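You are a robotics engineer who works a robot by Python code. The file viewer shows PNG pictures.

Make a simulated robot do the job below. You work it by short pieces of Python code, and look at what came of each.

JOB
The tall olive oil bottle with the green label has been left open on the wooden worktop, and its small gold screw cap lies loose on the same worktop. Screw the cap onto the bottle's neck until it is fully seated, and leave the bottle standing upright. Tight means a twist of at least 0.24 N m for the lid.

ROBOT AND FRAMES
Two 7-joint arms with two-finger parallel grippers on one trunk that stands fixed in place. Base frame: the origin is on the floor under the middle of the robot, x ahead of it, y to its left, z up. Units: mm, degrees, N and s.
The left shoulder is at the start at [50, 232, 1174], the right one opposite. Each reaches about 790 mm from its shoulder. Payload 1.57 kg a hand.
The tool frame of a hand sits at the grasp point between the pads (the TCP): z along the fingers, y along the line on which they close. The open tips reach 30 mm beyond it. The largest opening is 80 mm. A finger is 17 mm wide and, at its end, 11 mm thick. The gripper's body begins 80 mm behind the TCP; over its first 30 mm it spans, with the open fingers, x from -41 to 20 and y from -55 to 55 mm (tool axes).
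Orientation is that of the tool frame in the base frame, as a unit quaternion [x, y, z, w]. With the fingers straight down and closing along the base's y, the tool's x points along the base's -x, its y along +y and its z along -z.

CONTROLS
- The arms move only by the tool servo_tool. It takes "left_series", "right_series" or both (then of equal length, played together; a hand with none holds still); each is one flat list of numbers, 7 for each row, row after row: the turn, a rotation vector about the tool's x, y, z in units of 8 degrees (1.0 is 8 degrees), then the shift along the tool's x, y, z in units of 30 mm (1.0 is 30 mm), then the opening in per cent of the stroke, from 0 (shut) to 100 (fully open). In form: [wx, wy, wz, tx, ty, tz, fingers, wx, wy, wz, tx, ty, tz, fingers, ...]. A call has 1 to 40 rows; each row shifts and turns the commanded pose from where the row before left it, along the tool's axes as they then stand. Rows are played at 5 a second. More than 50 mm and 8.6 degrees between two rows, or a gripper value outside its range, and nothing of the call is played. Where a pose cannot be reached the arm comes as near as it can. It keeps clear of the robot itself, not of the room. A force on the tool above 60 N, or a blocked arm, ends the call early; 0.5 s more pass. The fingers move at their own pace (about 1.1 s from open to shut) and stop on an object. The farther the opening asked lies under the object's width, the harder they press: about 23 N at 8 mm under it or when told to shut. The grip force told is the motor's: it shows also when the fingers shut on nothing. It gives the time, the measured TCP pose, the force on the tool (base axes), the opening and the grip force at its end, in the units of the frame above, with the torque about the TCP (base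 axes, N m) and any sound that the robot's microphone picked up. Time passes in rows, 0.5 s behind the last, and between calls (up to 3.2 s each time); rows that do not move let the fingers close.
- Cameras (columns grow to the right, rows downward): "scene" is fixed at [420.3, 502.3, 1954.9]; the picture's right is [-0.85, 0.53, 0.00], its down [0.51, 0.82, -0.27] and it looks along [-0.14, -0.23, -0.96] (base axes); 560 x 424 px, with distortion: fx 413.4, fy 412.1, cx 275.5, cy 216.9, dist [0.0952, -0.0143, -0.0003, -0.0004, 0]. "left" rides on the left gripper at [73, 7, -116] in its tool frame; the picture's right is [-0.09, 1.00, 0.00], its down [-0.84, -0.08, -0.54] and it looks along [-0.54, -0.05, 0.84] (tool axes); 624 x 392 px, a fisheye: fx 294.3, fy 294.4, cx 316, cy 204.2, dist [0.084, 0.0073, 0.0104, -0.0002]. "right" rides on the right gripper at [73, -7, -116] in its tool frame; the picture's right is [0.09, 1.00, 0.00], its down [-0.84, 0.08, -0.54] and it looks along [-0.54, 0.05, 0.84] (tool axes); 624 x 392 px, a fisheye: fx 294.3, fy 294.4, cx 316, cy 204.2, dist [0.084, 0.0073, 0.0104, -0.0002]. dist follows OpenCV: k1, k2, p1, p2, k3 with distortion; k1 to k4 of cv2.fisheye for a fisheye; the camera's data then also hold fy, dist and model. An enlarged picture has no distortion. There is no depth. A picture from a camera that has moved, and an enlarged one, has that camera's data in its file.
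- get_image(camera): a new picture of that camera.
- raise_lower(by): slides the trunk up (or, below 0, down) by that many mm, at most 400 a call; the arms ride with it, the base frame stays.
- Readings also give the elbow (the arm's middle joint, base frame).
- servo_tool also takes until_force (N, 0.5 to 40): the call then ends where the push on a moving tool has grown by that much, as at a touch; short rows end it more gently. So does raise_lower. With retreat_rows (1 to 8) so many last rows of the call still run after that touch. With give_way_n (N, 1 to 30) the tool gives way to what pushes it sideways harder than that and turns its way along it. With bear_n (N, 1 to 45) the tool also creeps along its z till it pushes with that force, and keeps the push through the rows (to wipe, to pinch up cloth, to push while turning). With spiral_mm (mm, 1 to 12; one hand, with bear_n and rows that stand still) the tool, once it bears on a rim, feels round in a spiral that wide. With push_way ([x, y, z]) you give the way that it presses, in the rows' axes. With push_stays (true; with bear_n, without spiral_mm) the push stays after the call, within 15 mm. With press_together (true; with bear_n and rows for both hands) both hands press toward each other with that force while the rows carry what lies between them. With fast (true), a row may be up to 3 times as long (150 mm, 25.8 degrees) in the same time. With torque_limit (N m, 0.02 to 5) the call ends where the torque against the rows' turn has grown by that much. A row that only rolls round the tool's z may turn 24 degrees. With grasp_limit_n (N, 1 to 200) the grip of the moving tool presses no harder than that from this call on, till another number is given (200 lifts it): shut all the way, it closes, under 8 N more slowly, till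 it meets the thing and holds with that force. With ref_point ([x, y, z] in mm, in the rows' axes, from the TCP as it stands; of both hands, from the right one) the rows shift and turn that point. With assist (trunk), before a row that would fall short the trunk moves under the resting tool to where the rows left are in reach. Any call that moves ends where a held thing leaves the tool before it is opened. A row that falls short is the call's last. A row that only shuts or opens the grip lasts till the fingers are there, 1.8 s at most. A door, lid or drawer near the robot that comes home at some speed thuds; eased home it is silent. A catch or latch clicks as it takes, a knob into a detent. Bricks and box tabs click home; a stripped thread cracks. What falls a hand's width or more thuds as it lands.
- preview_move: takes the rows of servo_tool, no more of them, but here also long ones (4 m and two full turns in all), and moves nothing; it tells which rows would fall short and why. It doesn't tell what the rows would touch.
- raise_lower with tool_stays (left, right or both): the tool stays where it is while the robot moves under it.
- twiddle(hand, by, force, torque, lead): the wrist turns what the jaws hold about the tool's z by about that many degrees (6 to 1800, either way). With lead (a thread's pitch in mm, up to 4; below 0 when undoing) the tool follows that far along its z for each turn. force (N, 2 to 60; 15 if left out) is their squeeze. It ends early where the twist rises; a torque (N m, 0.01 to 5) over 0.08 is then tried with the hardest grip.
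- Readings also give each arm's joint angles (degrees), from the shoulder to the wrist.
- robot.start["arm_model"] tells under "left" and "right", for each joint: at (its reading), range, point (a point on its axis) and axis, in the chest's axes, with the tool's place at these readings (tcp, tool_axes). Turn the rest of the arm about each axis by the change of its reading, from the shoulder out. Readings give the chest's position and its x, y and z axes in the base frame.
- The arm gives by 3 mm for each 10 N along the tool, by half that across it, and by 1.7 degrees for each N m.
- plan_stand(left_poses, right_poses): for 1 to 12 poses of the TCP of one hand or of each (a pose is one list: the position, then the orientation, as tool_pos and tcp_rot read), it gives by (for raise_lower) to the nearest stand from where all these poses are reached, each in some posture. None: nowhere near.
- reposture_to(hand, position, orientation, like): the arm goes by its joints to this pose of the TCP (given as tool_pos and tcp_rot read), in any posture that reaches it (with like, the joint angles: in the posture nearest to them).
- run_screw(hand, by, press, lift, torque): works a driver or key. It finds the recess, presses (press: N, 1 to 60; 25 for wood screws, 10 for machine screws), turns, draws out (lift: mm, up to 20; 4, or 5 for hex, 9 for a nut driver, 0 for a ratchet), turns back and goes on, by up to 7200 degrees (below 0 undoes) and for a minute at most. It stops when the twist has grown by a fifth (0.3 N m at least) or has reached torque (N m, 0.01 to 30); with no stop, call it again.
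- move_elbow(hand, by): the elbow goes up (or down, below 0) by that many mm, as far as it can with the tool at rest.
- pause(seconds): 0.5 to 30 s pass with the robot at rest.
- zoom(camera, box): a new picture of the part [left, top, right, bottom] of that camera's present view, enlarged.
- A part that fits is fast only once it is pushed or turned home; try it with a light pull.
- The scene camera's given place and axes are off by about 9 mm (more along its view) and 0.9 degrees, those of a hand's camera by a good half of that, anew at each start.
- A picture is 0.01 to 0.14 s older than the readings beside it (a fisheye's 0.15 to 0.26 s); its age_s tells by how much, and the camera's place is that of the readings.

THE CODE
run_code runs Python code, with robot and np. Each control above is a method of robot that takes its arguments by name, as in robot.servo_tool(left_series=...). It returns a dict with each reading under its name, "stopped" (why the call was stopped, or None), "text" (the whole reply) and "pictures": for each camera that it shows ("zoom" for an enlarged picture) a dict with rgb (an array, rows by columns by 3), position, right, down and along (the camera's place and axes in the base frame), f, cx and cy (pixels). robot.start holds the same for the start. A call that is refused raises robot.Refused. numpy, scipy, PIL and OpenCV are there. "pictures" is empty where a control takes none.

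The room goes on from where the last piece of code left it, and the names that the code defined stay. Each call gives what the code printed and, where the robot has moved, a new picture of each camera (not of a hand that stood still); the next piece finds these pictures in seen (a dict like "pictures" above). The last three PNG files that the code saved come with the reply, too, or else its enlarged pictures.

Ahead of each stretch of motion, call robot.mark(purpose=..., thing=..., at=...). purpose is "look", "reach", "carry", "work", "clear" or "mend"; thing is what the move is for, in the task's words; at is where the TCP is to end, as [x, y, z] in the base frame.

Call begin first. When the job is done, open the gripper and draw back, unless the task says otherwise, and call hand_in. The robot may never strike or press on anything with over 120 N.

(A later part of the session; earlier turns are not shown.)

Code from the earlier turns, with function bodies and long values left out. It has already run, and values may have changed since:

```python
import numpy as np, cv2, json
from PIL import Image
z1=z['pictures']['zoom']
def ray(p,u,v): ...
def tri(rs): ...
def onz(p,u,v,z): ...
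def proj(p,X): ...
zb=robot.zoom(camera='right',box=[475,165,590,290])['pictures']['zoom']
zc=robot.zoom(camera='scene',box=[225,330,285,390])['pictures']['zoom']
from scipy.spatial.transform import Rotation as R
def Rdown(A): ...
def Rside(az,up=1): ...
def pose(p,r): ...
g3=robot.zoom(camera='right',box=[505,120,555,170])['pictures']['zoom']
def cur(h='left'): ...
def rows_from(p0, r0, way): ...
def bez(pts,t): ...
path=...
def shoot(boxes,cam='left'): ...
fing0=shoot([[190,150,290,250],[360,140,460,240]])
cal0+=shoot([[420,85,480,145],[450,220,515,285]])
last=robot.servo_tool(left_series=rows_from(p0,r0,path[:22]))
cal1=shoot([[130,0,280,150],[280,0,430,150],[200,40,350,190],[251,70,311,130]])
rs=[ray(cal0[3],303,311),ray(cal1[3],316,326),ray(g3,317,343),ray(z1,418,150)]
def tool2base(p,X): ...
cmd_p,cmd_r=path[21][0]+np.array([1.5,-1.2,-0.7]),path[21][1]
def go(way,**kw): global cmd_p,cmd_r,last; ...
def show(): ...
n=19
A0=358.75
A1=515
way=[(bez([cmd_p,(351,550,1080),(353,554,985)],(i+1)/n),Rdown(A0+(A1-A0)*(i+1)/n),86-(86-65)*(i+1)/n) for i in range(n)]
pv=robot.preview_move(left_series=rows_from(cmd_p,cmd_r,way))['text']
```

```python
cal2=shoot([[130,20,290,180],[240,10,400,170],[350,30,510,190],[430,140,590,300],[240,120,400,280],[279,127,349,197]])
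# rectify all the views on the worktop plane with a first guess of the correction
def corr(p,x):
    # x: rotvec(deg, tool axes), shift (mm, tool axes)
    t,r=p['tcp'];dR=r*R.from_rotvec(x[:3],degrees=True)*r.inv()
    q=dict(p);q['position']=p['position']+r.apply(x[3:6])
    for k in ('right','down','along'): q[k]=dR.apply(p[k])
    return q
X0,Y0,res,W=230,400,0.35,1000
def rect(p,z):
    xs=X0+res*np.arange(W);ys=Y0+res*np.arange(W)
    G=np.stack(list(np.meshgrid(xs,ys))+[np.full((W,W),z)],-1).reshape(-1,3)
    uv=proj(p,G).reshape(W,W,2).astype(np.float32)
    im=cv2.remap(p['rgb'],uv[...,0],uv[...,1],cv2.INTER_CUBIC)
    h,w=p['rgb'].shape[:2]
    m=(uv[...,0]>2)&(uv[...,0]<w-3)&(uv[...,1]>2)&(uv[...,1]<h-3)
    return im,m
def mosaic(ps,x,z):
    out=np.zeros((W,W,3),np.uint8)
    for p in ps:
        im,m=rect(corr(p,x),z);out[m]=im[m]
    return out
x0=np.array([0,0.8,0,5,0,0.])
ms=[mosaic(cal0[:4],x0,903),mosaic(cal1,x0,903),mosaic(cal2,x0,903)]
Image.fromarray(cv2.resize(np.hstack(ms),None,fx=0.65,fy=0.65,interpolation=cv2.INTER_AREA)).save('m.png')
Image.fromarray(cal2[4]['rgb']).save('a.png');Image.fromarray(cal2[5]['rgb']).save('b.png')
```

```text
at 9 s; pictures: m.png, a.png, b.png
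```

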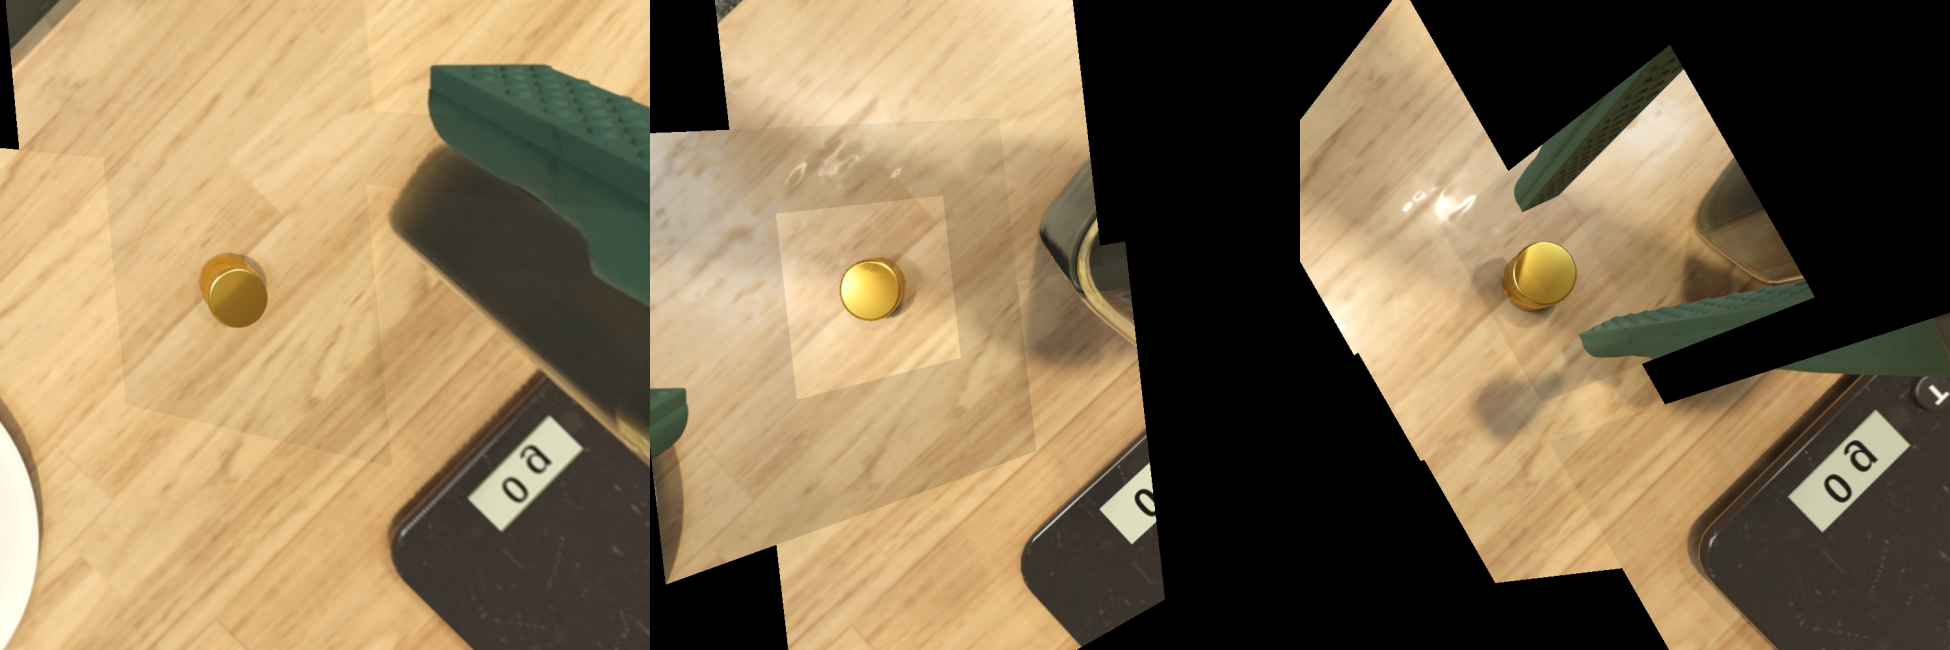

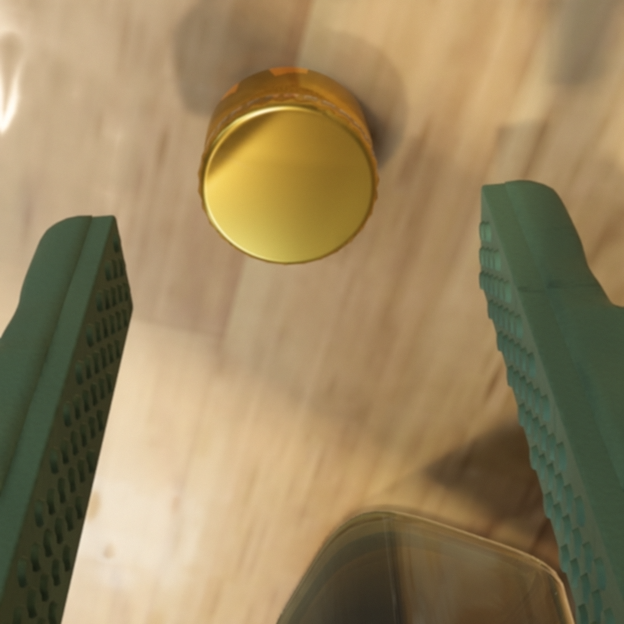

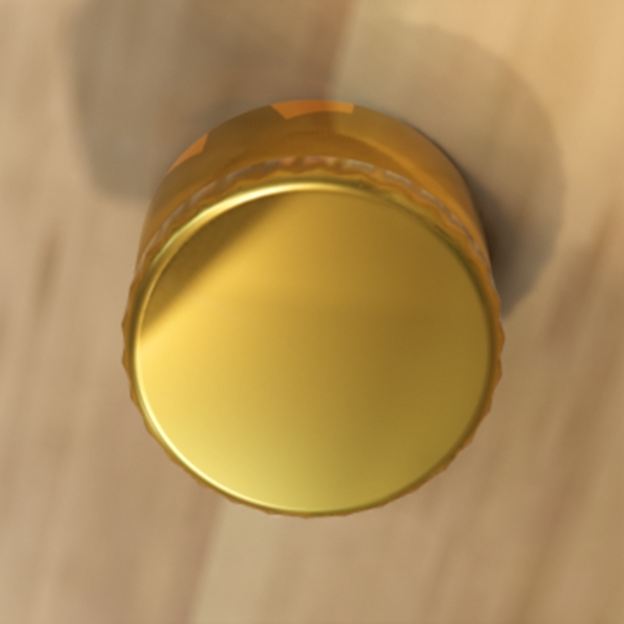

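```python
from scipy.optimize import least_squares
def hp_mosaic(ps,x,z):
    out=np.zeros((W,W),np.float32);M=np.zeros((W,W),bool)
    for p in ps:
        im,m=rect(corr(p,x),z)
        g=np.log(cv2.cvtColor(im,cv2.COLOR_RGB2GRAY).astype(np.float32)+5)
        hsv=cv2.cvtColor(im,cv2.COLOR_RGB2HSV)
        ok=m&(hsv[...,0]>8)&(hsv[...,0]<24)&(hsv[...,2]>140)&(hsv[...,1]<150)&(hsv[...,1]>35)
        ok=cv2.erode(ok.astype(np.uint8),np.ones((7,7)))>0
        w=ok.astype(np.float32)
        f=lambda s: cv2.GaussianBlur(g*w,(0,0),s)/(cv2.GaussianBlur(w,(0,0),s)+1e-6)
        h=np.clip(f(1.5)-f(7),-0.04,0.04);out[ok]=h[ok];M|=ok
    return out,M
sets=[cal0[:4],cal1,cal2]
def matches(x,z,sr=30,h=36):
    H=[hp_mosaic(s,x,z) for s in sets];out=[]
    for a,b in ((0,1),(0,2),(1,2)):
        for v in range(h+sr,W-h-sr,30):
            for u in range(h+sr,W-h-sr,30):
                if H[a][1][v-h:v+h,u-h:u+h].mean()<0.95 or H[b][1][v-h:v+h,u-h:u+h].mean()<0.9: continue
                c=cv2.matchTemplate(H[b][0][v-h-sr:v+h+sr,u-h-sr:u+h+sr],H[a][0][v-h:v+h,u-h:u+h],cv2.TM_CCOEFF_NORMED)
                j,i=np.unravel_index(c.argmax(),c.shape)
                if c.max()<0.7 or min(i,j)<1 or max(i,j)>2*sr-1: continue
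                di=0.5*(c[j,i-1]-c[j,i+1])/(c[j,i-1]-2*c[j,i]+c[j,i+1]);dj=0.5*(c[j-1,i]-c[j+1,i])/(c[j-1,i]-2*c[j,i]+c[j+1,i])
                Pa=np.array([X0+res*u,Y0+res*v,z]);Pb=Pa+res*np.array([i+di-sr,j+dj-sr,0])
                out.append((a,b,proj(corr(sets[a][0],x),Pa)[0],proj(corr(sets[b][0],x),Pb)[0]))
    return out
mt=matches(x0,903);print(len(mt),[sum(1 for m in mt if m[:2]==k) for k in ((0,1),(0,2),(1,2))])
def onzv(p,uv,z):
    d=((uv[:,0]-p['cx'])/p['f'])[:,None]*p['right']+((uv[:,1]-p['cy'])/p['f'])[:,None]*p['down']+p['along']
    return p['position']+d*((z-p['position'][2])/d[:,2])[:,None]
tips=[(fing0[0],(8.5,-40,30),(358,174)),(fing0[0],(-8.5,-40,30),(392,322)),(fing0[1],(8.5,40,30),(169,172)),(fing0[1],(-8.5,40,30),(161,325)),
      (cal2[4],(8.5,-26.6,30),(115,215)),(cal2[4],(-8.5,-26.6,30),(133,309)),(cal2[4],(8.5,26.6,30),(482,185)),(cal2[4],(-8.5,26.6,30),(480,284))]
def resid(v,usetips=True):
    x=v[:6];z=v[6];e=v[7:25].reshape(3,6);r=[]
    C=[corr(sets[k][0],x+e[k]) for k in range(3)]
    for a,b in ((0,1),(0,2),(1,2)):
        mm=[m for m in mt if m[:2]==(a,b)]
        r+=list(((onzv(C[a],np.array([m[2] for m in mm]),z)-onzv(C[b],np.array([m[3] for m in mm]),z))[:,:2]/0.4).ravel())
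    if usetips:
        for p,X,uv in tips:
            X=np.array([np.sign(X[0])*v[25],X[1]+np.sign(X[1])*v[26],X[2]])
            r+=list((proj(corr(p,x),tool2base(p,X))[0]-uv)/p['f']*165/0.3)
    r+=list(x[:3]/0.6)+list(x[3:]/5)+list((e[:,:3]/0.08).ravel())+list((e[:,3:]/0.4).ravel())+[(v[25]-8.3)/0.3,v[26]/0.5]
    return np.array(r)
for ut in (False,True):
    sol=least_squares(resid,np.r_[x0,903,np.zeros(18),8.3,0],loss='soft_l1',kwargs=dict(usetips=ut))
    v=sol.x;print(v[:7],v[25:],np.sqrt(np.mean(sol.fun**2)));print(v[7:25].reshape(3,6))
    print('sd',np.sqrt(np.diag(np.linalg.inv(sol.jac.T@sol.jac)))[:7])
    xc=v[:6];e=v[7:25].reshape(3,6)
    print(tri([ray(corr(cal0[3],xc+e[0]),303,311),ray(corr(cal1[3],xc+e[1]),316,326),ray(corr(cal2[5],xc+e[2]),314,349)]))
    print([ (proj(corr(p,xc),tool2base(p,np.array(X,float)))[0]-uv).round(0) for p,X,uv in tips])
```

```text
815 [402, 234, 179]
[ -0.32   0.28   0.65   5.88   0.39   0.02 908.93] [8.3 0. ] 1.8682624813262925
[[-0.03  0.01 -0.97 -0.01 -0.11  4.03]
 [-0.04 -0.    1.45 -0.01  0.01 -0.03]
 [ 0.08 -0.01  0.01  0.05  0.11 -0.94]]
sd [0.06 0.06 0.18 0.46 0.43 5.   5.1 ]
(array([352.82, 552.87, 927.68]), [0.2, 0.2, 0.1])
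[array([-9., -6.]), array([-3., -3.]), array([-15., -16.]), array([-12., -16.]), array([-2.,  8.]), array([ 1., 11.]), array([-6.,  3.]), array([-2.,  5.])]
[ -0.29   0.27   0.58   6.    -0.16  -0.1  908.59] [8.27 0.32] 1.8779039773237078
[[-0.06  0.01 -0.99 -0.08 -0.05  3.78]
 [-0.1  -0.    1.42 -0.06  0.39 -0.05]
 [ 0.05 -0.   -0.01  0.16  0.44 -0.72]]
sd [0.07 0.06 0.18 0.46 0.35 1.1  1.16]
(array([352.67, 552.82, 927.36]), [0.2, 0.2, 0.1])
[array([-3., -7.]), array([ 2., -4.]), array([-10., -16.]), array([ -7., -16.]), array([2., 7.]), array([ 5., 11.]), array([-2.,  3.]), array([1., 5.])]
at 9 s; pictures: none, as the robot has not moved
```

```python
np.set_printoptions(precision=3,suppress=True)
for p in (cal0[0],fing0[0],cal1[0],cal2[0]):
    t,r=p['tcp'];print(r.inv().apply(p['position']-t),r.inv().apply(p['along']),r.inv().apply(p['right']))
C=[corr(sets[k][0],xc+e[k]) for k in range(3)]
im=np.full((1000,3000,3),255,np.uint8)
for n,(a,b) in enumerate(((0,1),(0,2),(1,2))):
    mm=[m for m in mt if m[:2]==(a,b)]
    Pa=onzv(C[a],np.array([m[2] for m in mm]),v[6]);Pb=onzv(C[b],np.array([m[3] for m in mm]),v[6])
    print(a,b,np.median(np.linalg.norm(Pa-Pb,axis=1)))
    for A_,B_ in zip(Pa,Pb):
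        u=(A_[:2]-[X0,Y0])/res+[1000*n,0];w=u+(B_-A_)[:2]*30
        cv2.circle(im,tuple(u.astype(int)),3,(0,0,0),-1);cv2.line(im,tuple(u.astype(int)),tuple(w.astype(int)),(255,0,0),2)
Image.fromarray(cv2.resize(im,None,fx=0.6,fy=0.6,interpolation=cv2.INTER_AREA)).save('m.png')
```

```text
[  72.5    7.2 -116.9] [-0.54  -0.051  0.84 ] [-0.092  0.996  0.001]
[  72.5    7.2 -116.9] [-0.54  -0.051  0.84 ] [-0.092  0.996  0.001]
[  70.619    7.154 -116.911] [-0.539 -0.05   0.841] [-0.091  0.996  0.001]
[  73.623    6.355 -115.259] [-0.54  -0.048  0.84 ] [-0.091  0.996 -0.001]
0 1 0.24633183622713023
0 2 0.2284460411844874
1 2 0.1956763566797701
at 9 s; pictures: m.png
```

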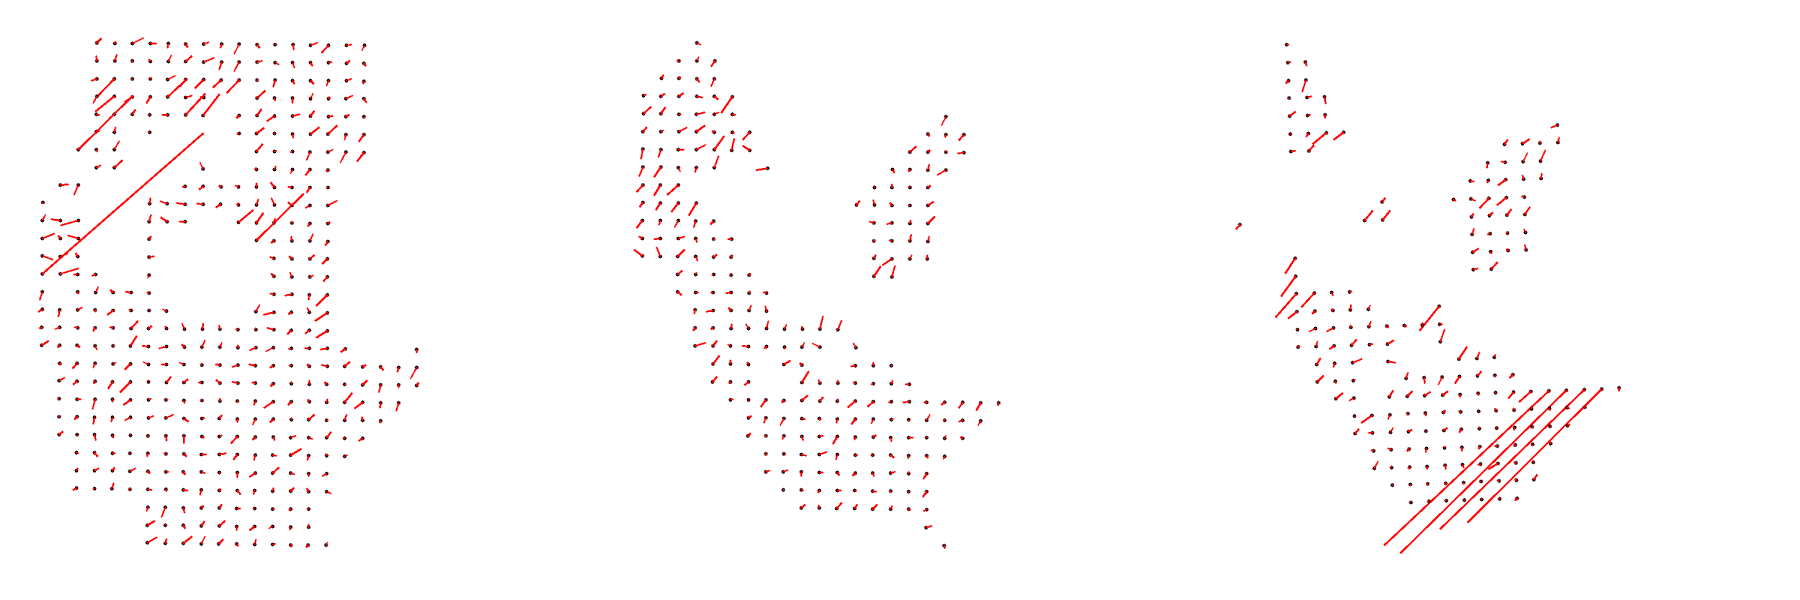

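```python
old2=cal2
last=robot.pause(seconds=0.5);show()
cal2=shoot([[130,20,290,180],[240,10,400,170],[350,30,510,190],[430,140,590,300],[240,120,400,280],[279,127,349,197]])
for p in (old2[0],cal2[0]): print(p['position'],p['right'],p['along'],p['age_s'])
```

```text
time_s: 9.6
left_tool_pos: [352.4, 554.9, 985.8]
left_tcp_rot: [0.217, 0.976, 0.0, -0.001]
left_force: [0.0, -0.3, 0.4]
left_mean force: [0.13, 0.42, -0.19]
left_moment: [-0.02, 0.0, 0.01]
left_finger_gap: 53.2
left_grip_force: 0.0
left_joint angles: [-21.4, 134.7, -26.1, 88.7, -33.1, 53.0, 131.0]
left_elbow: [139.4, 448.7, 1353.4]
trunk travel left (down, up): [-342.0, 100.0]
chest position: [0.4, -0.7, 1172.3]
chest axes: [[1.0, 0.0, 0.0], [0.0, 1.0, 0.0], [0.0, 0.0, 1.0]]
stopped None
[ 288.3  591.6 1100.9] [0.499 0.867 0.001] [ 0.469 -0.27  -0.841] 0.223
[ 288.5  591.6 1101.2] [0.502 0.865 0.001] [ 0.468 -0.271 -0.841] 0.232
at 10 s; pictures: scene, 158_zoom.png, 159_zoom.png, 160_zoom.png
```

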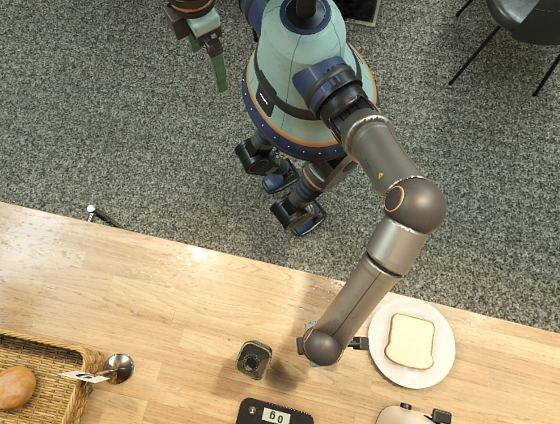

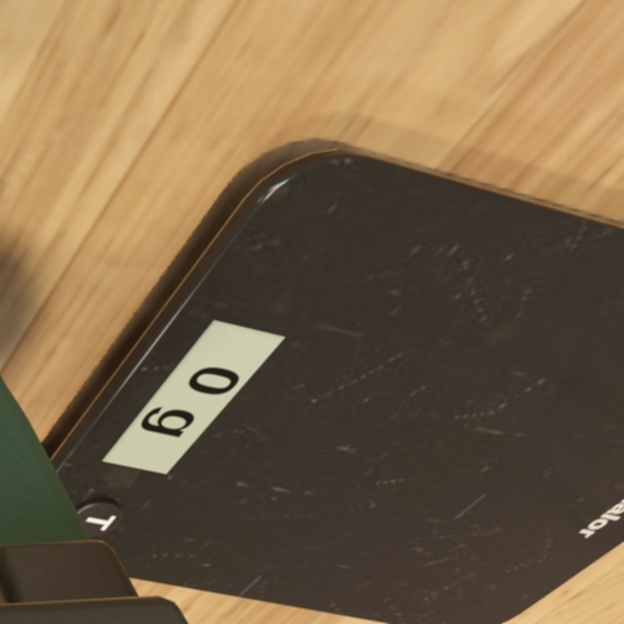

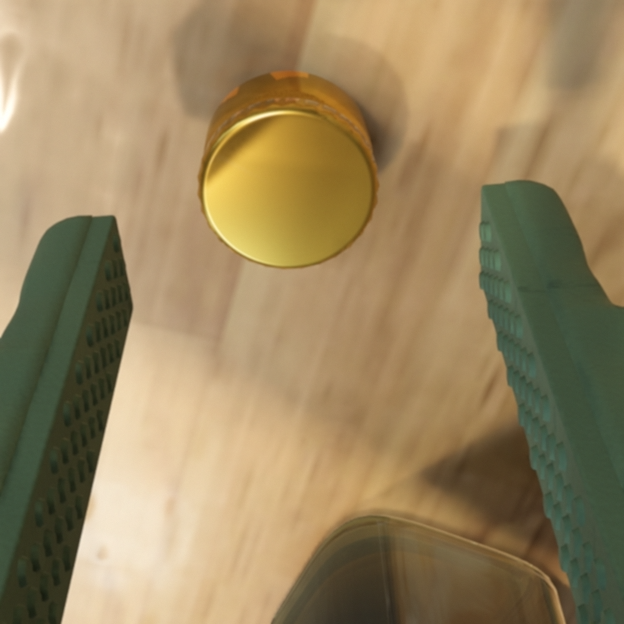

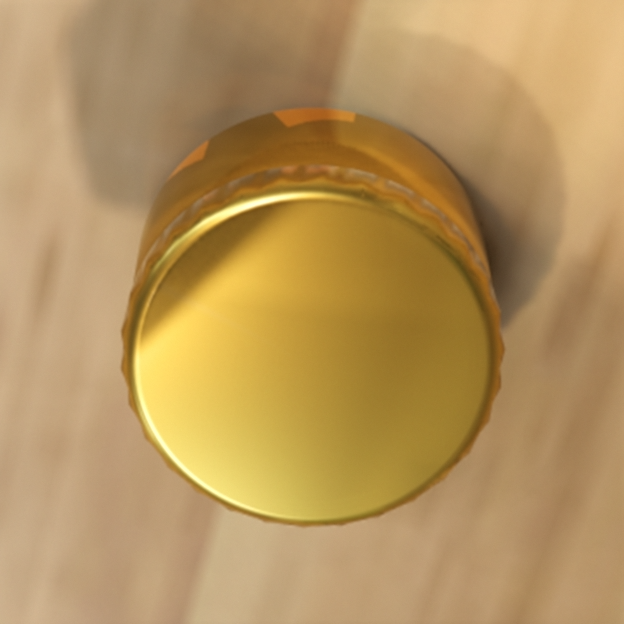

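```python
t_,r_=cal0[0]['tcp']
Mc=np.stack([[-0.0915,0.9958,0.0],np.cross([-0.5397,-0.0496,0.8404],[-0.0915,0.9958,0.0]),[-0.5397,-0.0496,0.8404]],1)
Mc=R.from_matrix(Mc);mc=np.array([72.6,6.9,-116.2])
def camtcp(p):
    r=R.from_matrix(np.stack([p['right'],p['down'],p['along']],1))*Mc.inv()
    return p['position']-r.apply(mc),r
for p in cal0+cal1+cal2+old2+fing0: p['read']=p.get('read',p['tcp']);p['tcp']=camtcp(p)
def shoot(boxes,cam='left'):
    out=[]
    for b in boxes:
        p=robot.zoom(camera=cam,box=b)['pictures']['zoom'];p['cam']=cam;p['read']=cur()
        if cam=='left': p['tcp']=camtcp(p)
        out.append(p)
    return out
sets=[cal0[:4],cal1,cal2]
tips=tips[:4]+[(cal2[4],X,uv) for _,X,uv in tips[4:]]
mt=matches(xc,908.5,sr=40)
sg=np.array([[.1,.1,.1,.7,.7,.7],[.3,.3,2,2,2,2],[.1,.1,.1,.7,.7,.7]])
def resid(v):
    x=v[:6];z=v[6];e=v[7:25].reshape(3,6);r=[]
    C=[corr(sets[k][0],x+e[k]) for k in range(3)]
    for a,b in ((0,1),(0,2),(1,2)):
        mm=[m for m in mt if m[:2]==(a,b)]
        d=((onzv(C[a],np.array([m[2] for m in mm]),z)-onzv(C[b],np.array([m[3] for m in mm]),z))[:,:2]/0.6).ravel()
        r+=list(np.sign(d)*np.sqrt(np.log1p(d*d)))
    for p,X,uv in tips:
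        X=np.array([np.sign(X[0])*v[25],X[1]+np.sign(X[1])*v[26],X[2]])
        r+=list((proj(corr(p,x),tool2base(p,X))[0]-uv)/p['f']*165/0.3)
    r+=list(x[:3]/0.6)+list(x[3:]/5)+list((e/sg).ravel())+[(v[25]-8.3)/0.3,v[26]/0.5]
    return np.array(r)
sol=least_squares(resid,v)
v=sol.x;print(v[:7],v[25:],np.sqrt(np.mean(sol.fun**2)));print(v[7:25].reshape(3,6))
print('sd',np.sqrt(np.diag(np.linalg.inv(sol.jac.T@sol.jac)))[:7])
xc=v[:6];e=v[7:25].reshape(3,6);ztab=v[6]
capX,er=tri([ray(corr(cal0[3],xc+e[0]),303,311),ray(corr(cal1[3],xc+e[1]),316,326),ray(corr(cal2[5],xc+e[2]),313,358)]);print(capX,er)
print([ (proj(corr(p,xc),tool2base(p,np.array(X,float)))[0]-uv).round(0) for p,X,uv in tips])
def circ(c,r,n=90): 
    a=np.linspace(0,2*np.pi,n);return np.array(c)+r*np.stack([np.cos(a),np.sin(a),0*a],1)
def overlay(p,curves,name):
    im=p['rgb'].copy()
    for c in curves:
        for u in proj(p,c): cv2.circle(im,tuple(np.round(u).astype(int)),1,(255,0,255),-1)
    Image.fromarray(im).save(name)
q=corr(cal2[5],xc+e[2])
overlay(q,[circ(capX,14.6),circ([*capX[:2],ztab],15.5)],'a.png')
t,r=cal2[5]['tcp'];print('tcp cam',t,'true',t+r.apply(e[2,3:]),'read',cur()[0])
def intool(p):
    q=dict(p);q['tcp']=(np.zeros(3),R.identity());q['position']=mc.copy()
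    q['right'],q['down'],q['along']=Mc.as_matrix().T
    return corr(q,xc)
dz=t[2]+r.apply(e[2,3:])[2]-capX[2]
print('cap top in tool',onz(intool(cal2[5]),313,358,dz))
```

```text
[ -0.261   0.269  -0.266   6.688  -1.499  -0.356 908.432] [8.348 0.34 ] 0.4325056615126032
[[-0.063  0.045 -0.022 -0.007 -0.279  0.678]
 [-0.123 -0.058  2.394  0.339  2.746 -1.688]
 [ 0.026 -0.021  0.01   0.299  0.541 -0.469]]
sd [0.079 0.081 0.154 0.662 0.351 1.21  1.376]
[353.059 552.28  927.28 ] [0.2, 0.2, 0.1]
[array([ 1., -3.]), array([ 4., -0.]), array([-4., -1.]), array([-4., -1.]), array([ 2., -1.]), array([3., 3.]), array([-3., -0.]), array([-1.,  1.])]
tcp cam [351.376 554.956 984.905] true [351.333 555.572 985.375] read [352.4 554.9 985.8]
cap top in tool [-2.979 -2.285 58.095]
at 10 s; pictures: a.png
```

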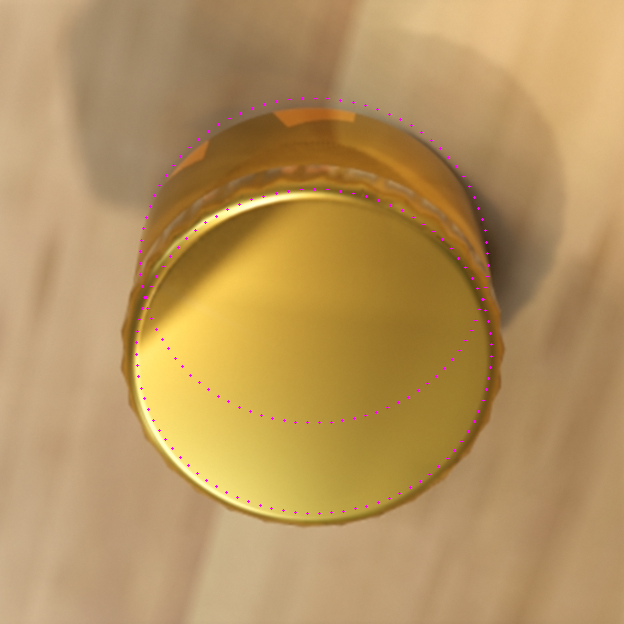

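```python
tgt=cmd_p+cmd_r.apply([-3.3,-2.3,44]);print(tgt)
robot.mark(purpose='reach',thing='gold screw cap',at=[float(a) for a in tgt])
d=tgt-cmd_p
way=[(cmd_p+d*[a,a,b],cmd_r,g) for a,b,g in [(.4,.25,63),(.8,.52,60),(1,.76,58),(1,.92,56),(1,1,56),(1,1,56)]]
go(way)
cal3=shoot([[265,140,375,250]])
p=intool(cal3[0]);g=last['left_finger_gap']/2+0.34
overlay(p,[circ([0,0,14.5],14.6),circ([0,0,33],15.2),np.array([[8.35,g,30],[-8.35,g,30],[8.35,-g,30],[-8.35,-g,30]])],'a.png')
```

```text
[355.019 550.521 941.   ]
time_s: 10.9
left_tool_pos: [354.0, 550.9, 941.2]
left_tcp_rot: [0.217, 0.976, 0.0, -0.001]
left_force: [-0.2, 0.2, -0.7]
left_moment: [0.0, 0.02, 0.01]
left_finger_gap: 44.9
left_grip_force: 0.1
left_joint angles: [-27.9, 132.3, -23.8, 89.2, -34.1, 46.9, 132.3]
left_elbow: [154.9, 455.4, 1331.9]
left joints allow a turn about the tool's z of: [320.0, -60.0]
trunk travel left (down, up): [-342.0, 100.0]
chest position: [0.4, -0.7, 1172.3]
chest axes: [[1.0, 0.0, -0.0001], [0.0, 1.0, 0.0], [0.0001, 0.0, 1.0]]
stopped None
at 11 s; pictures: scene, left, a.png
```

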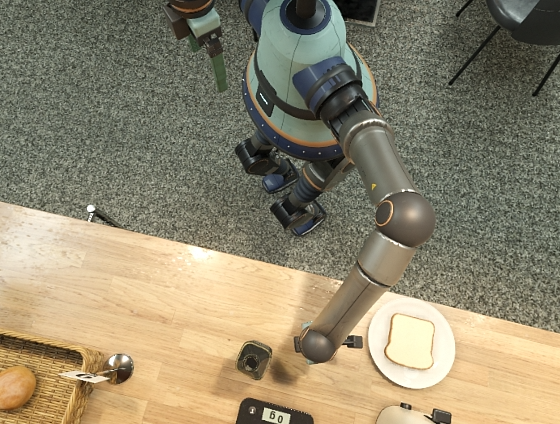

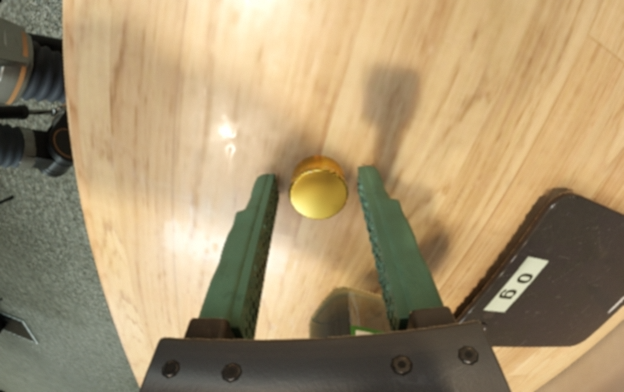

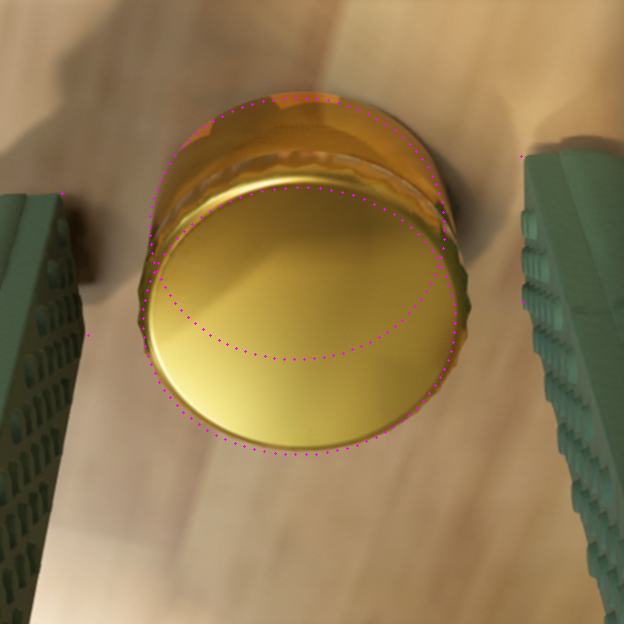

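```python
tgt=cmd_p+cmd_r.apply([0.5,0.3,0])
go([(tgt,cmd_r,40),(tgt,cmd_r,0),(tgt,cmd_r,0)])
cal4=shoot([[265,140,375,250]])
p=intool(cal4[0]);g=last['left_finger_gap']/2+0.34
overlay(p,[circ([0,0,14.5],14.6),circ([0,0,33],15.2),np.array([[8.35,g,30],[-8.35,g,30],[8.35,-g,30],[-8.35,-g,30]])],'a.png')
# bottle mouth with the calibrated left camera; offsets of other cameras from the cap
capB=np.array([353.3,552.0,927.5])
for nm,pp,uv in (('scene',z1,(418,150)),('right',g3,(317,343))):
    o,d_=ray(pp,*uv);w=capB-o;print(nm,w-d_*(w@d_))
o,d_=ray(corr(cal0[4],xc+e[0]),347,379)
for z in (1185,1190,1195,1200,1205): print(z,o+d_*(z-o[2])/d_[2],onz(zc,252,235,z),onz(zb,486,492,z))
```

```text
time_s: 12.1
left_tool_pos: [354.3, 551.6, 941.6]
left_tcp_rot: [0.217, 0.976, 0.001, -0.001]
left_force: [0.1, 0.9, 0.0]
left_mean force: [0.15, 0.58, 0.61]
left_moment: [0.01, -0.01, 0.0]
left_finger_gap: 32.1
left_grip_force: 22.0
left_joint angles: [-27.8, 132.5, -23.9, 89.3, -34.1, 46.9, 132.4]
left_elbow: [156.4, 454.0, 1335.1]
left joints allow a turn about the tool's z of: [320.0, -60.0]
trunk travel left (down, up): [-342.0, 100.0]
chest position: [0.4, -0.7, 1172.2]
chest axes: [[1.0, 0.0, 0.0], [0.0, 1.0, 0.0], [0.0, 0.0, 1.0]]
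stopped None
scene [-7.791 -7.741  0.016]
right [-6.311  1.279 -0.604]
1185 [ 486.824  523.665 1185.   ] [ 482.324  521.227 1185.   ] [ 491.495  527.276 1185.   ]
1190 [ 481.458  519.623 1190.   ] [ 481.921  521.104 1190.   ] [ 486.505  518.916 1190.   ]
1195 [ 476.091  515.582 1195.   ] [ 481.518  520.981 1195.   ] [ 481.516  510.555 1195.   ]
1200 [ 470.724  511.54  1200.   ] [ 481.115  520.858 1200.   ] [ 476.526  502.195 1200.   ]
1205 [ 465.358  507.499 1205.   ] [ 480.712  520.735 1205.   ] [ 471.537  493.835 1205.   ]
at 12 s; pictures: scene, left, a.png
```

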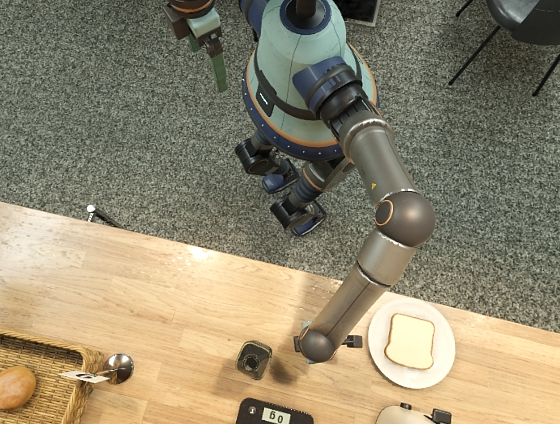

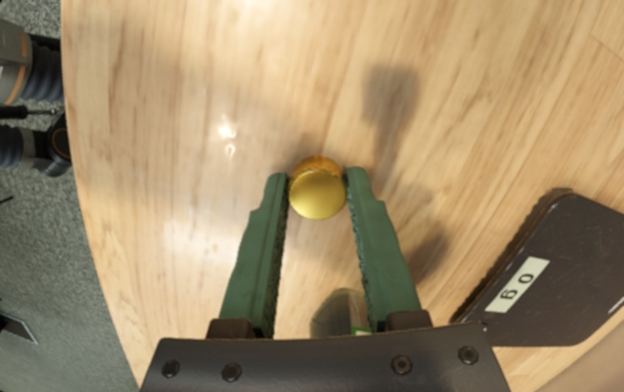

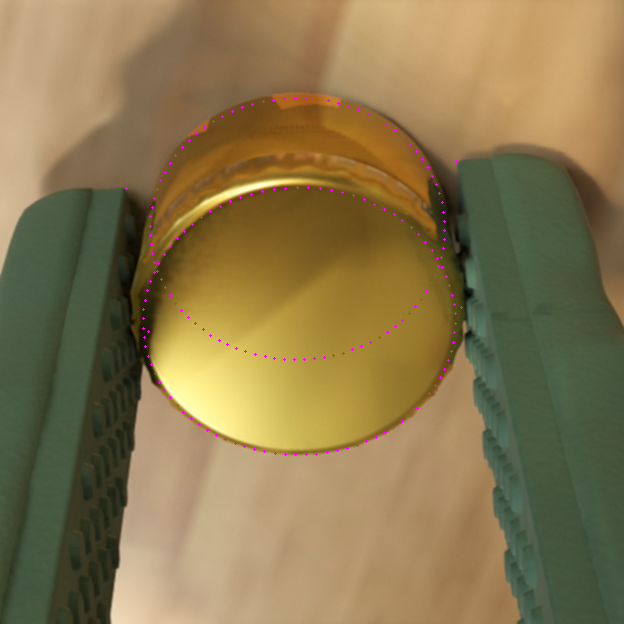

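```python
robot.mark(purpose='carry',thing='gold screw cap',at=[475,514,1225])
last=robot.raise_lower(by=100);show()
cmd_p=cmd_p+[0,0,100]
n=9
ease=lambda s: s*s*(3-2*s)*0.6+0.4*s
way=[(bez([cmd_p,(358,551,1235),(416,541,1246)],ease((i+1)/n)),cmd_r,0) for i in range(n)]
way.append(way[-1])
pv=robot.preview_move(left_series=rows_from(cmd_p,cmd_r,way+[((445,528,1245),cmd_r,0),((476,513,1240),cmd_r,0)]))['text'];print(pv)
if 'every row' in pv and last['stopped'] is None: go(way)
```

```text
time_s: 13.9
left_tool_pos: [354.4, 551.7, 1041.1]
left_tcp_rot: [0.217, 0.976, 0.0, 0.0]
left_force: [0.1, 0.8, -0.2]
left_moment: [-0.05, 0.02, -0.05]
left_finger_gap: 32.1
left_grip_force: 22.4
left_joint angles: [-27.9, 131.7, -23.3, 89.1, -35.3, 46.9, 133.1]
left_elbow: [154.2, 458.6, 1435.6]
trunk travel left (down, up): [-442.0, 0.0]
chest position: [-1.3, -0.1, 1273.8]
chest axes: [[1.0, 0.0, -0.0001], [0.0, 1.0, -0.0002], [0.0001, 0.0002, 1.0]]
stopped None
every row is in reach
time_s: 16.0
left_tool_pos: [416.0, 541.1, 1247.1]
left_tcp_rot: [0.217, 0.976, 0.001, -0.001]
left_force: [0.2, -0.4, -0.4]
left_moment: [0.02, 0.02, -0.01]
left_finger_gap: 32.1
left_grip_force: 22.5
left_joint angles: [-22.6, 135.2, -0.2, 63.9, -40.7, 86.7, 136.8]
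left_elbow: [147.3, 438.5, 1459.0]
left joints allow a turn about the tool's z of: [320.0, -40.0]
trunk travel left (down, up): [-442.0, 0.0]
chest position: [-1.3, -0.4, 1273.5]
chest axes: [[1.0, 0.0, -0.0001], [0.0, 1.0, 0.0001], [0.0001, -0.0001, 1.0]]
stopped None
at 16 s; pictures: scene, right, left
```

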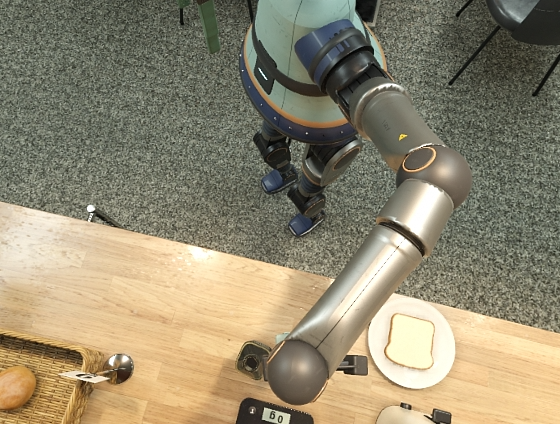

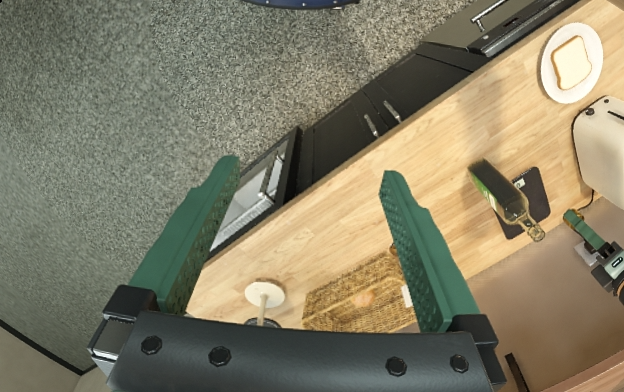

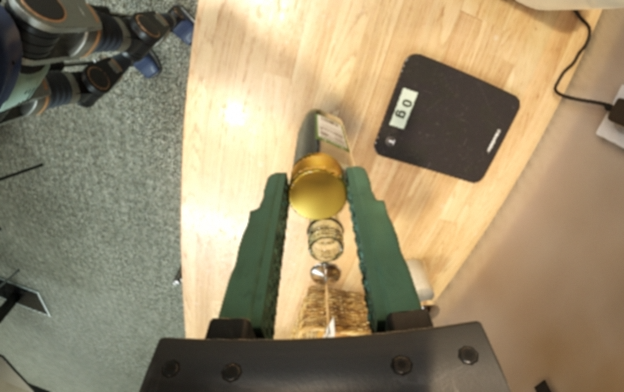

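```python
L5=shoot([[265,140,375,250],[290,205,360,275]])
R5=shoot([[515,180,600,265]],'right')
```

```text
at 16 s; pictures: 172_zoom.png, 173_zoom.png, 174_zoom.png
```

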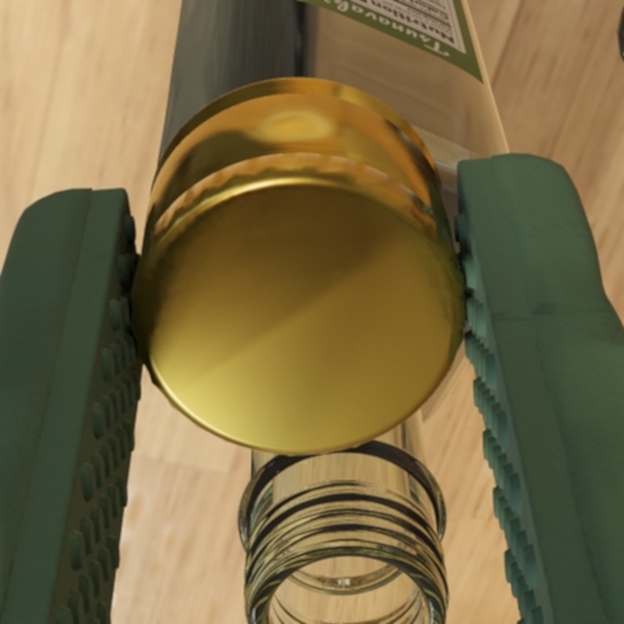

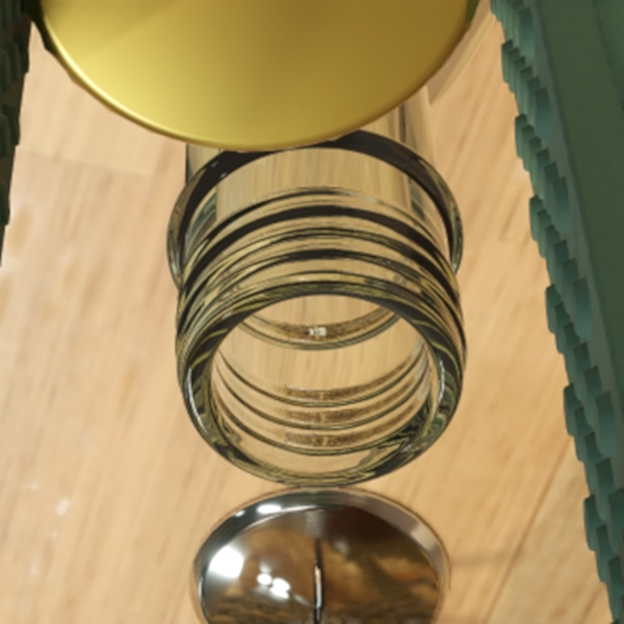

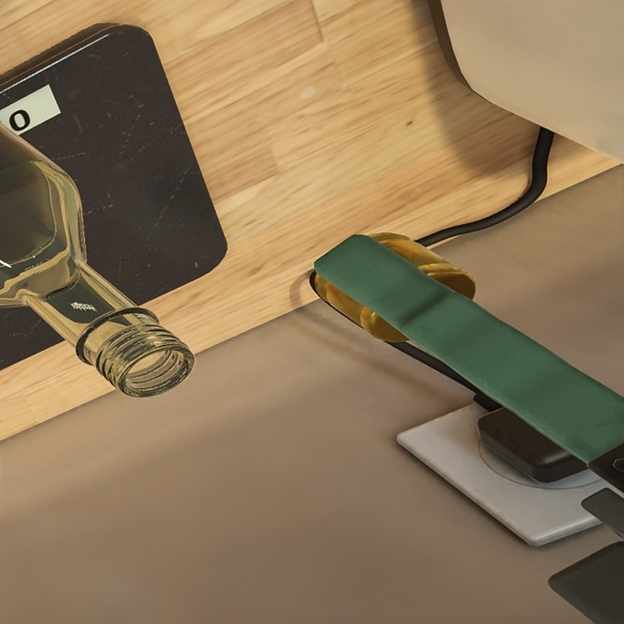

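```python
rL0=ray(corr(cal0[4],xc+e[0]),347,379);rL5=ray(corr(L5[1],xc),323,383)
print(tri([rL0,rL5]))
t,r=L5[1]['tcp'];print('tcp',t,cur()[0],cmd_p, (cmd_r.inv()*r).as_rotvec(degrees=True))
capT=t+r.apply([0.4,0,14.5]);print(proj(R5[0],capT))
Rr=dict(R5[0]);Rr['position']=Rr['position']+[-6,2,0]
big=dict(Rr);big['rgb']=cv2.resize(Rr['rgb'],None,fx=2,fy=2,interpolation=cv2.INTER_CUBIC);big['f']*=2;big['cx']=big['cx']*2+.5;big['cy']=big['cy']*2+.5
M_=tri([rL0,rL5])[0]
overlay(big,[circ(capT,14.8),circ(capT-[0,0,21.5],15.4),circ(M_,11),circ(M_,13.6)],'a.png')
overlay(corr(L5[1],xc),[circ(M_,11),circ(M_,13.6),circ(M_-[0,0,22],15.8)],'b.png')
overlay(corr(cal0[4],xc+e[0]),[circ(M_,11),circ(M_,13.6),circ(M_-[0,0,22],15.8)],'c.png')
print('in tool',r.inv().apply(M_-t))
```

```text
(array([ 475.38 ,  514.19 , 1197.226]), [1.2, 1.2])
tcp [ 414.841  541.226 1247.858] [ 416.   541.1 1247.1] [ 416.  541. 1246.] [-0.02   0.031  0.001]
[[439.299 293.751]]
in tool [-66.32    1.066  50.596]
at 16 s; pictures: a.png, b.png, c.png
```

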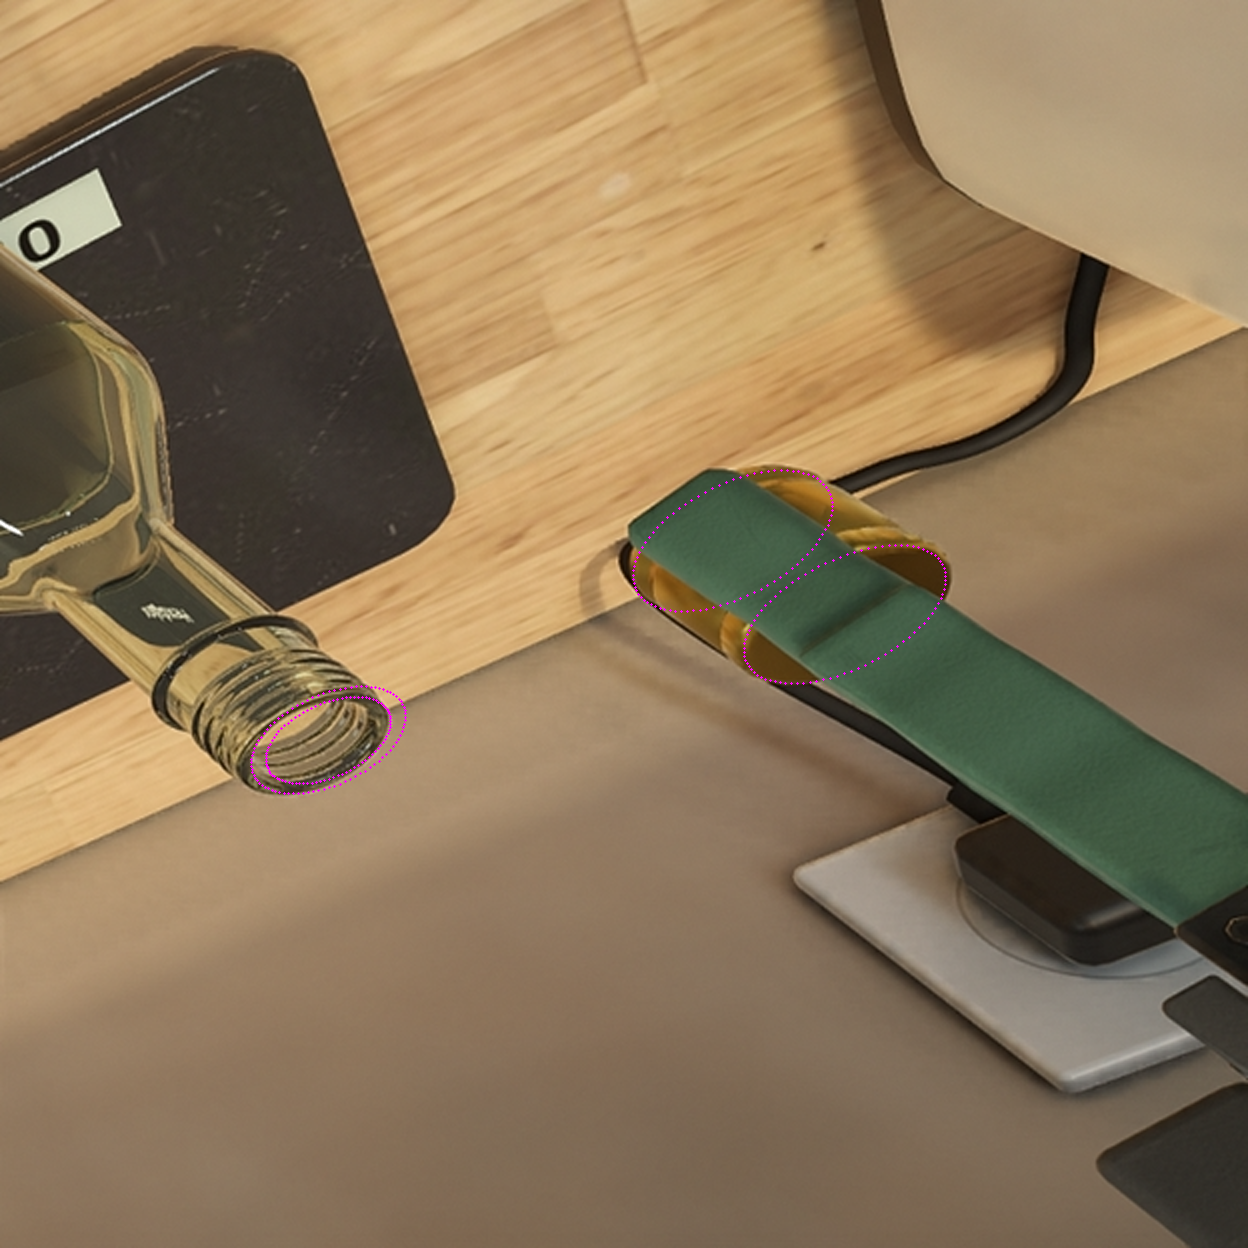

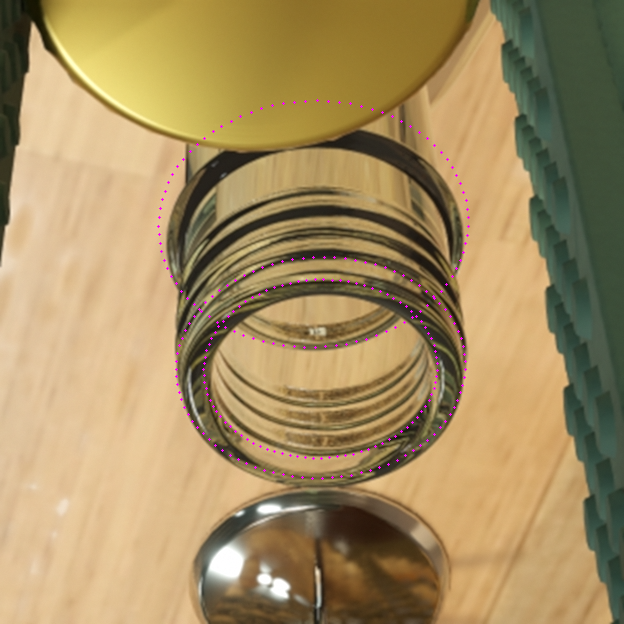

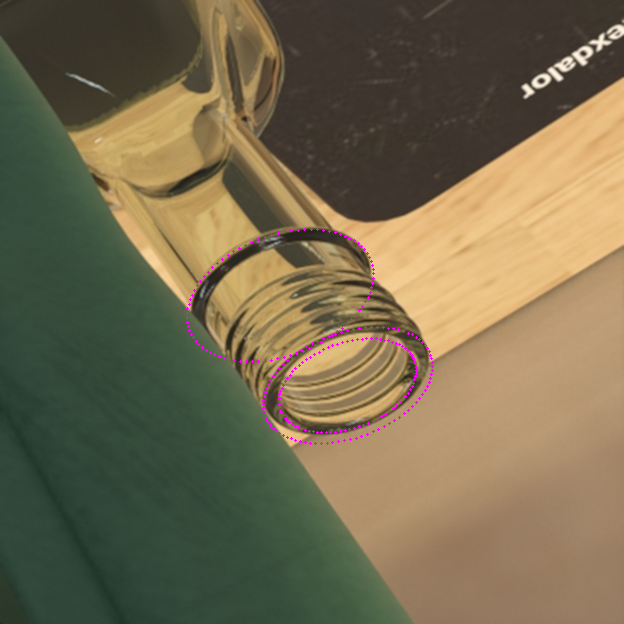

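```python
M_,er=tri([rL5,ray(Rr,159,371)]);mt_=r.inv().apply(M_-t);print(M_,er,mt_)
tgt=cmd_p+cmd_r.apply([mt_[0]-0.4,mt_[1],mt_[2]-42]);print(tgt)
n=6
way=[(bez([cmd_p,[*tgt[:2],cmd_p[2]-2],tgt],ease((i+1)/n)),cmd_r,0) for i in range(n)];way.append(way[-1])
go(way)
L6=shoot([[265,120,375,230]])
R6=shoot([[515,208,571,264]],'right')
```

```text
[ 476.796  513.576 1196.775] [0.3, 0.3] [-67.864   1.108  51.047]
[ 478.336  513.154 1236.953]
time_s: 17.6
left_tool_pos: [477.1, 515.4, 1238.5]
left_tcp_rot: [0.217, 0.976, 0.001, -0.001]
left_force: [-0.3, -0.3, 0.3]
left_moment: [0.0, 0.01, 0.01]
left_finger_gap: 32.1
left_grip_force: 22.6
left_joint angles: [-39.2, 138.3, 15.2, 51.0, -41.7, 89.7, 139.6]
left_elbow: [205.2, 425.5, 1435.2]
left joints allow a turn about the tool's z of: [320.0, -40.0]
trunk travel left (down, up): [-442.0, 0.0]
chest position: [-1.4, -0.3, 1273.6]
chest axes: [[1.0, 0.0, 0.0], [0.0, 1.0, 0.0], [0.0, 0.0, 1.0]]
stopped None
at 18 s; pictures: scene, left, 176_zoom.png, 177_zoom.png
```

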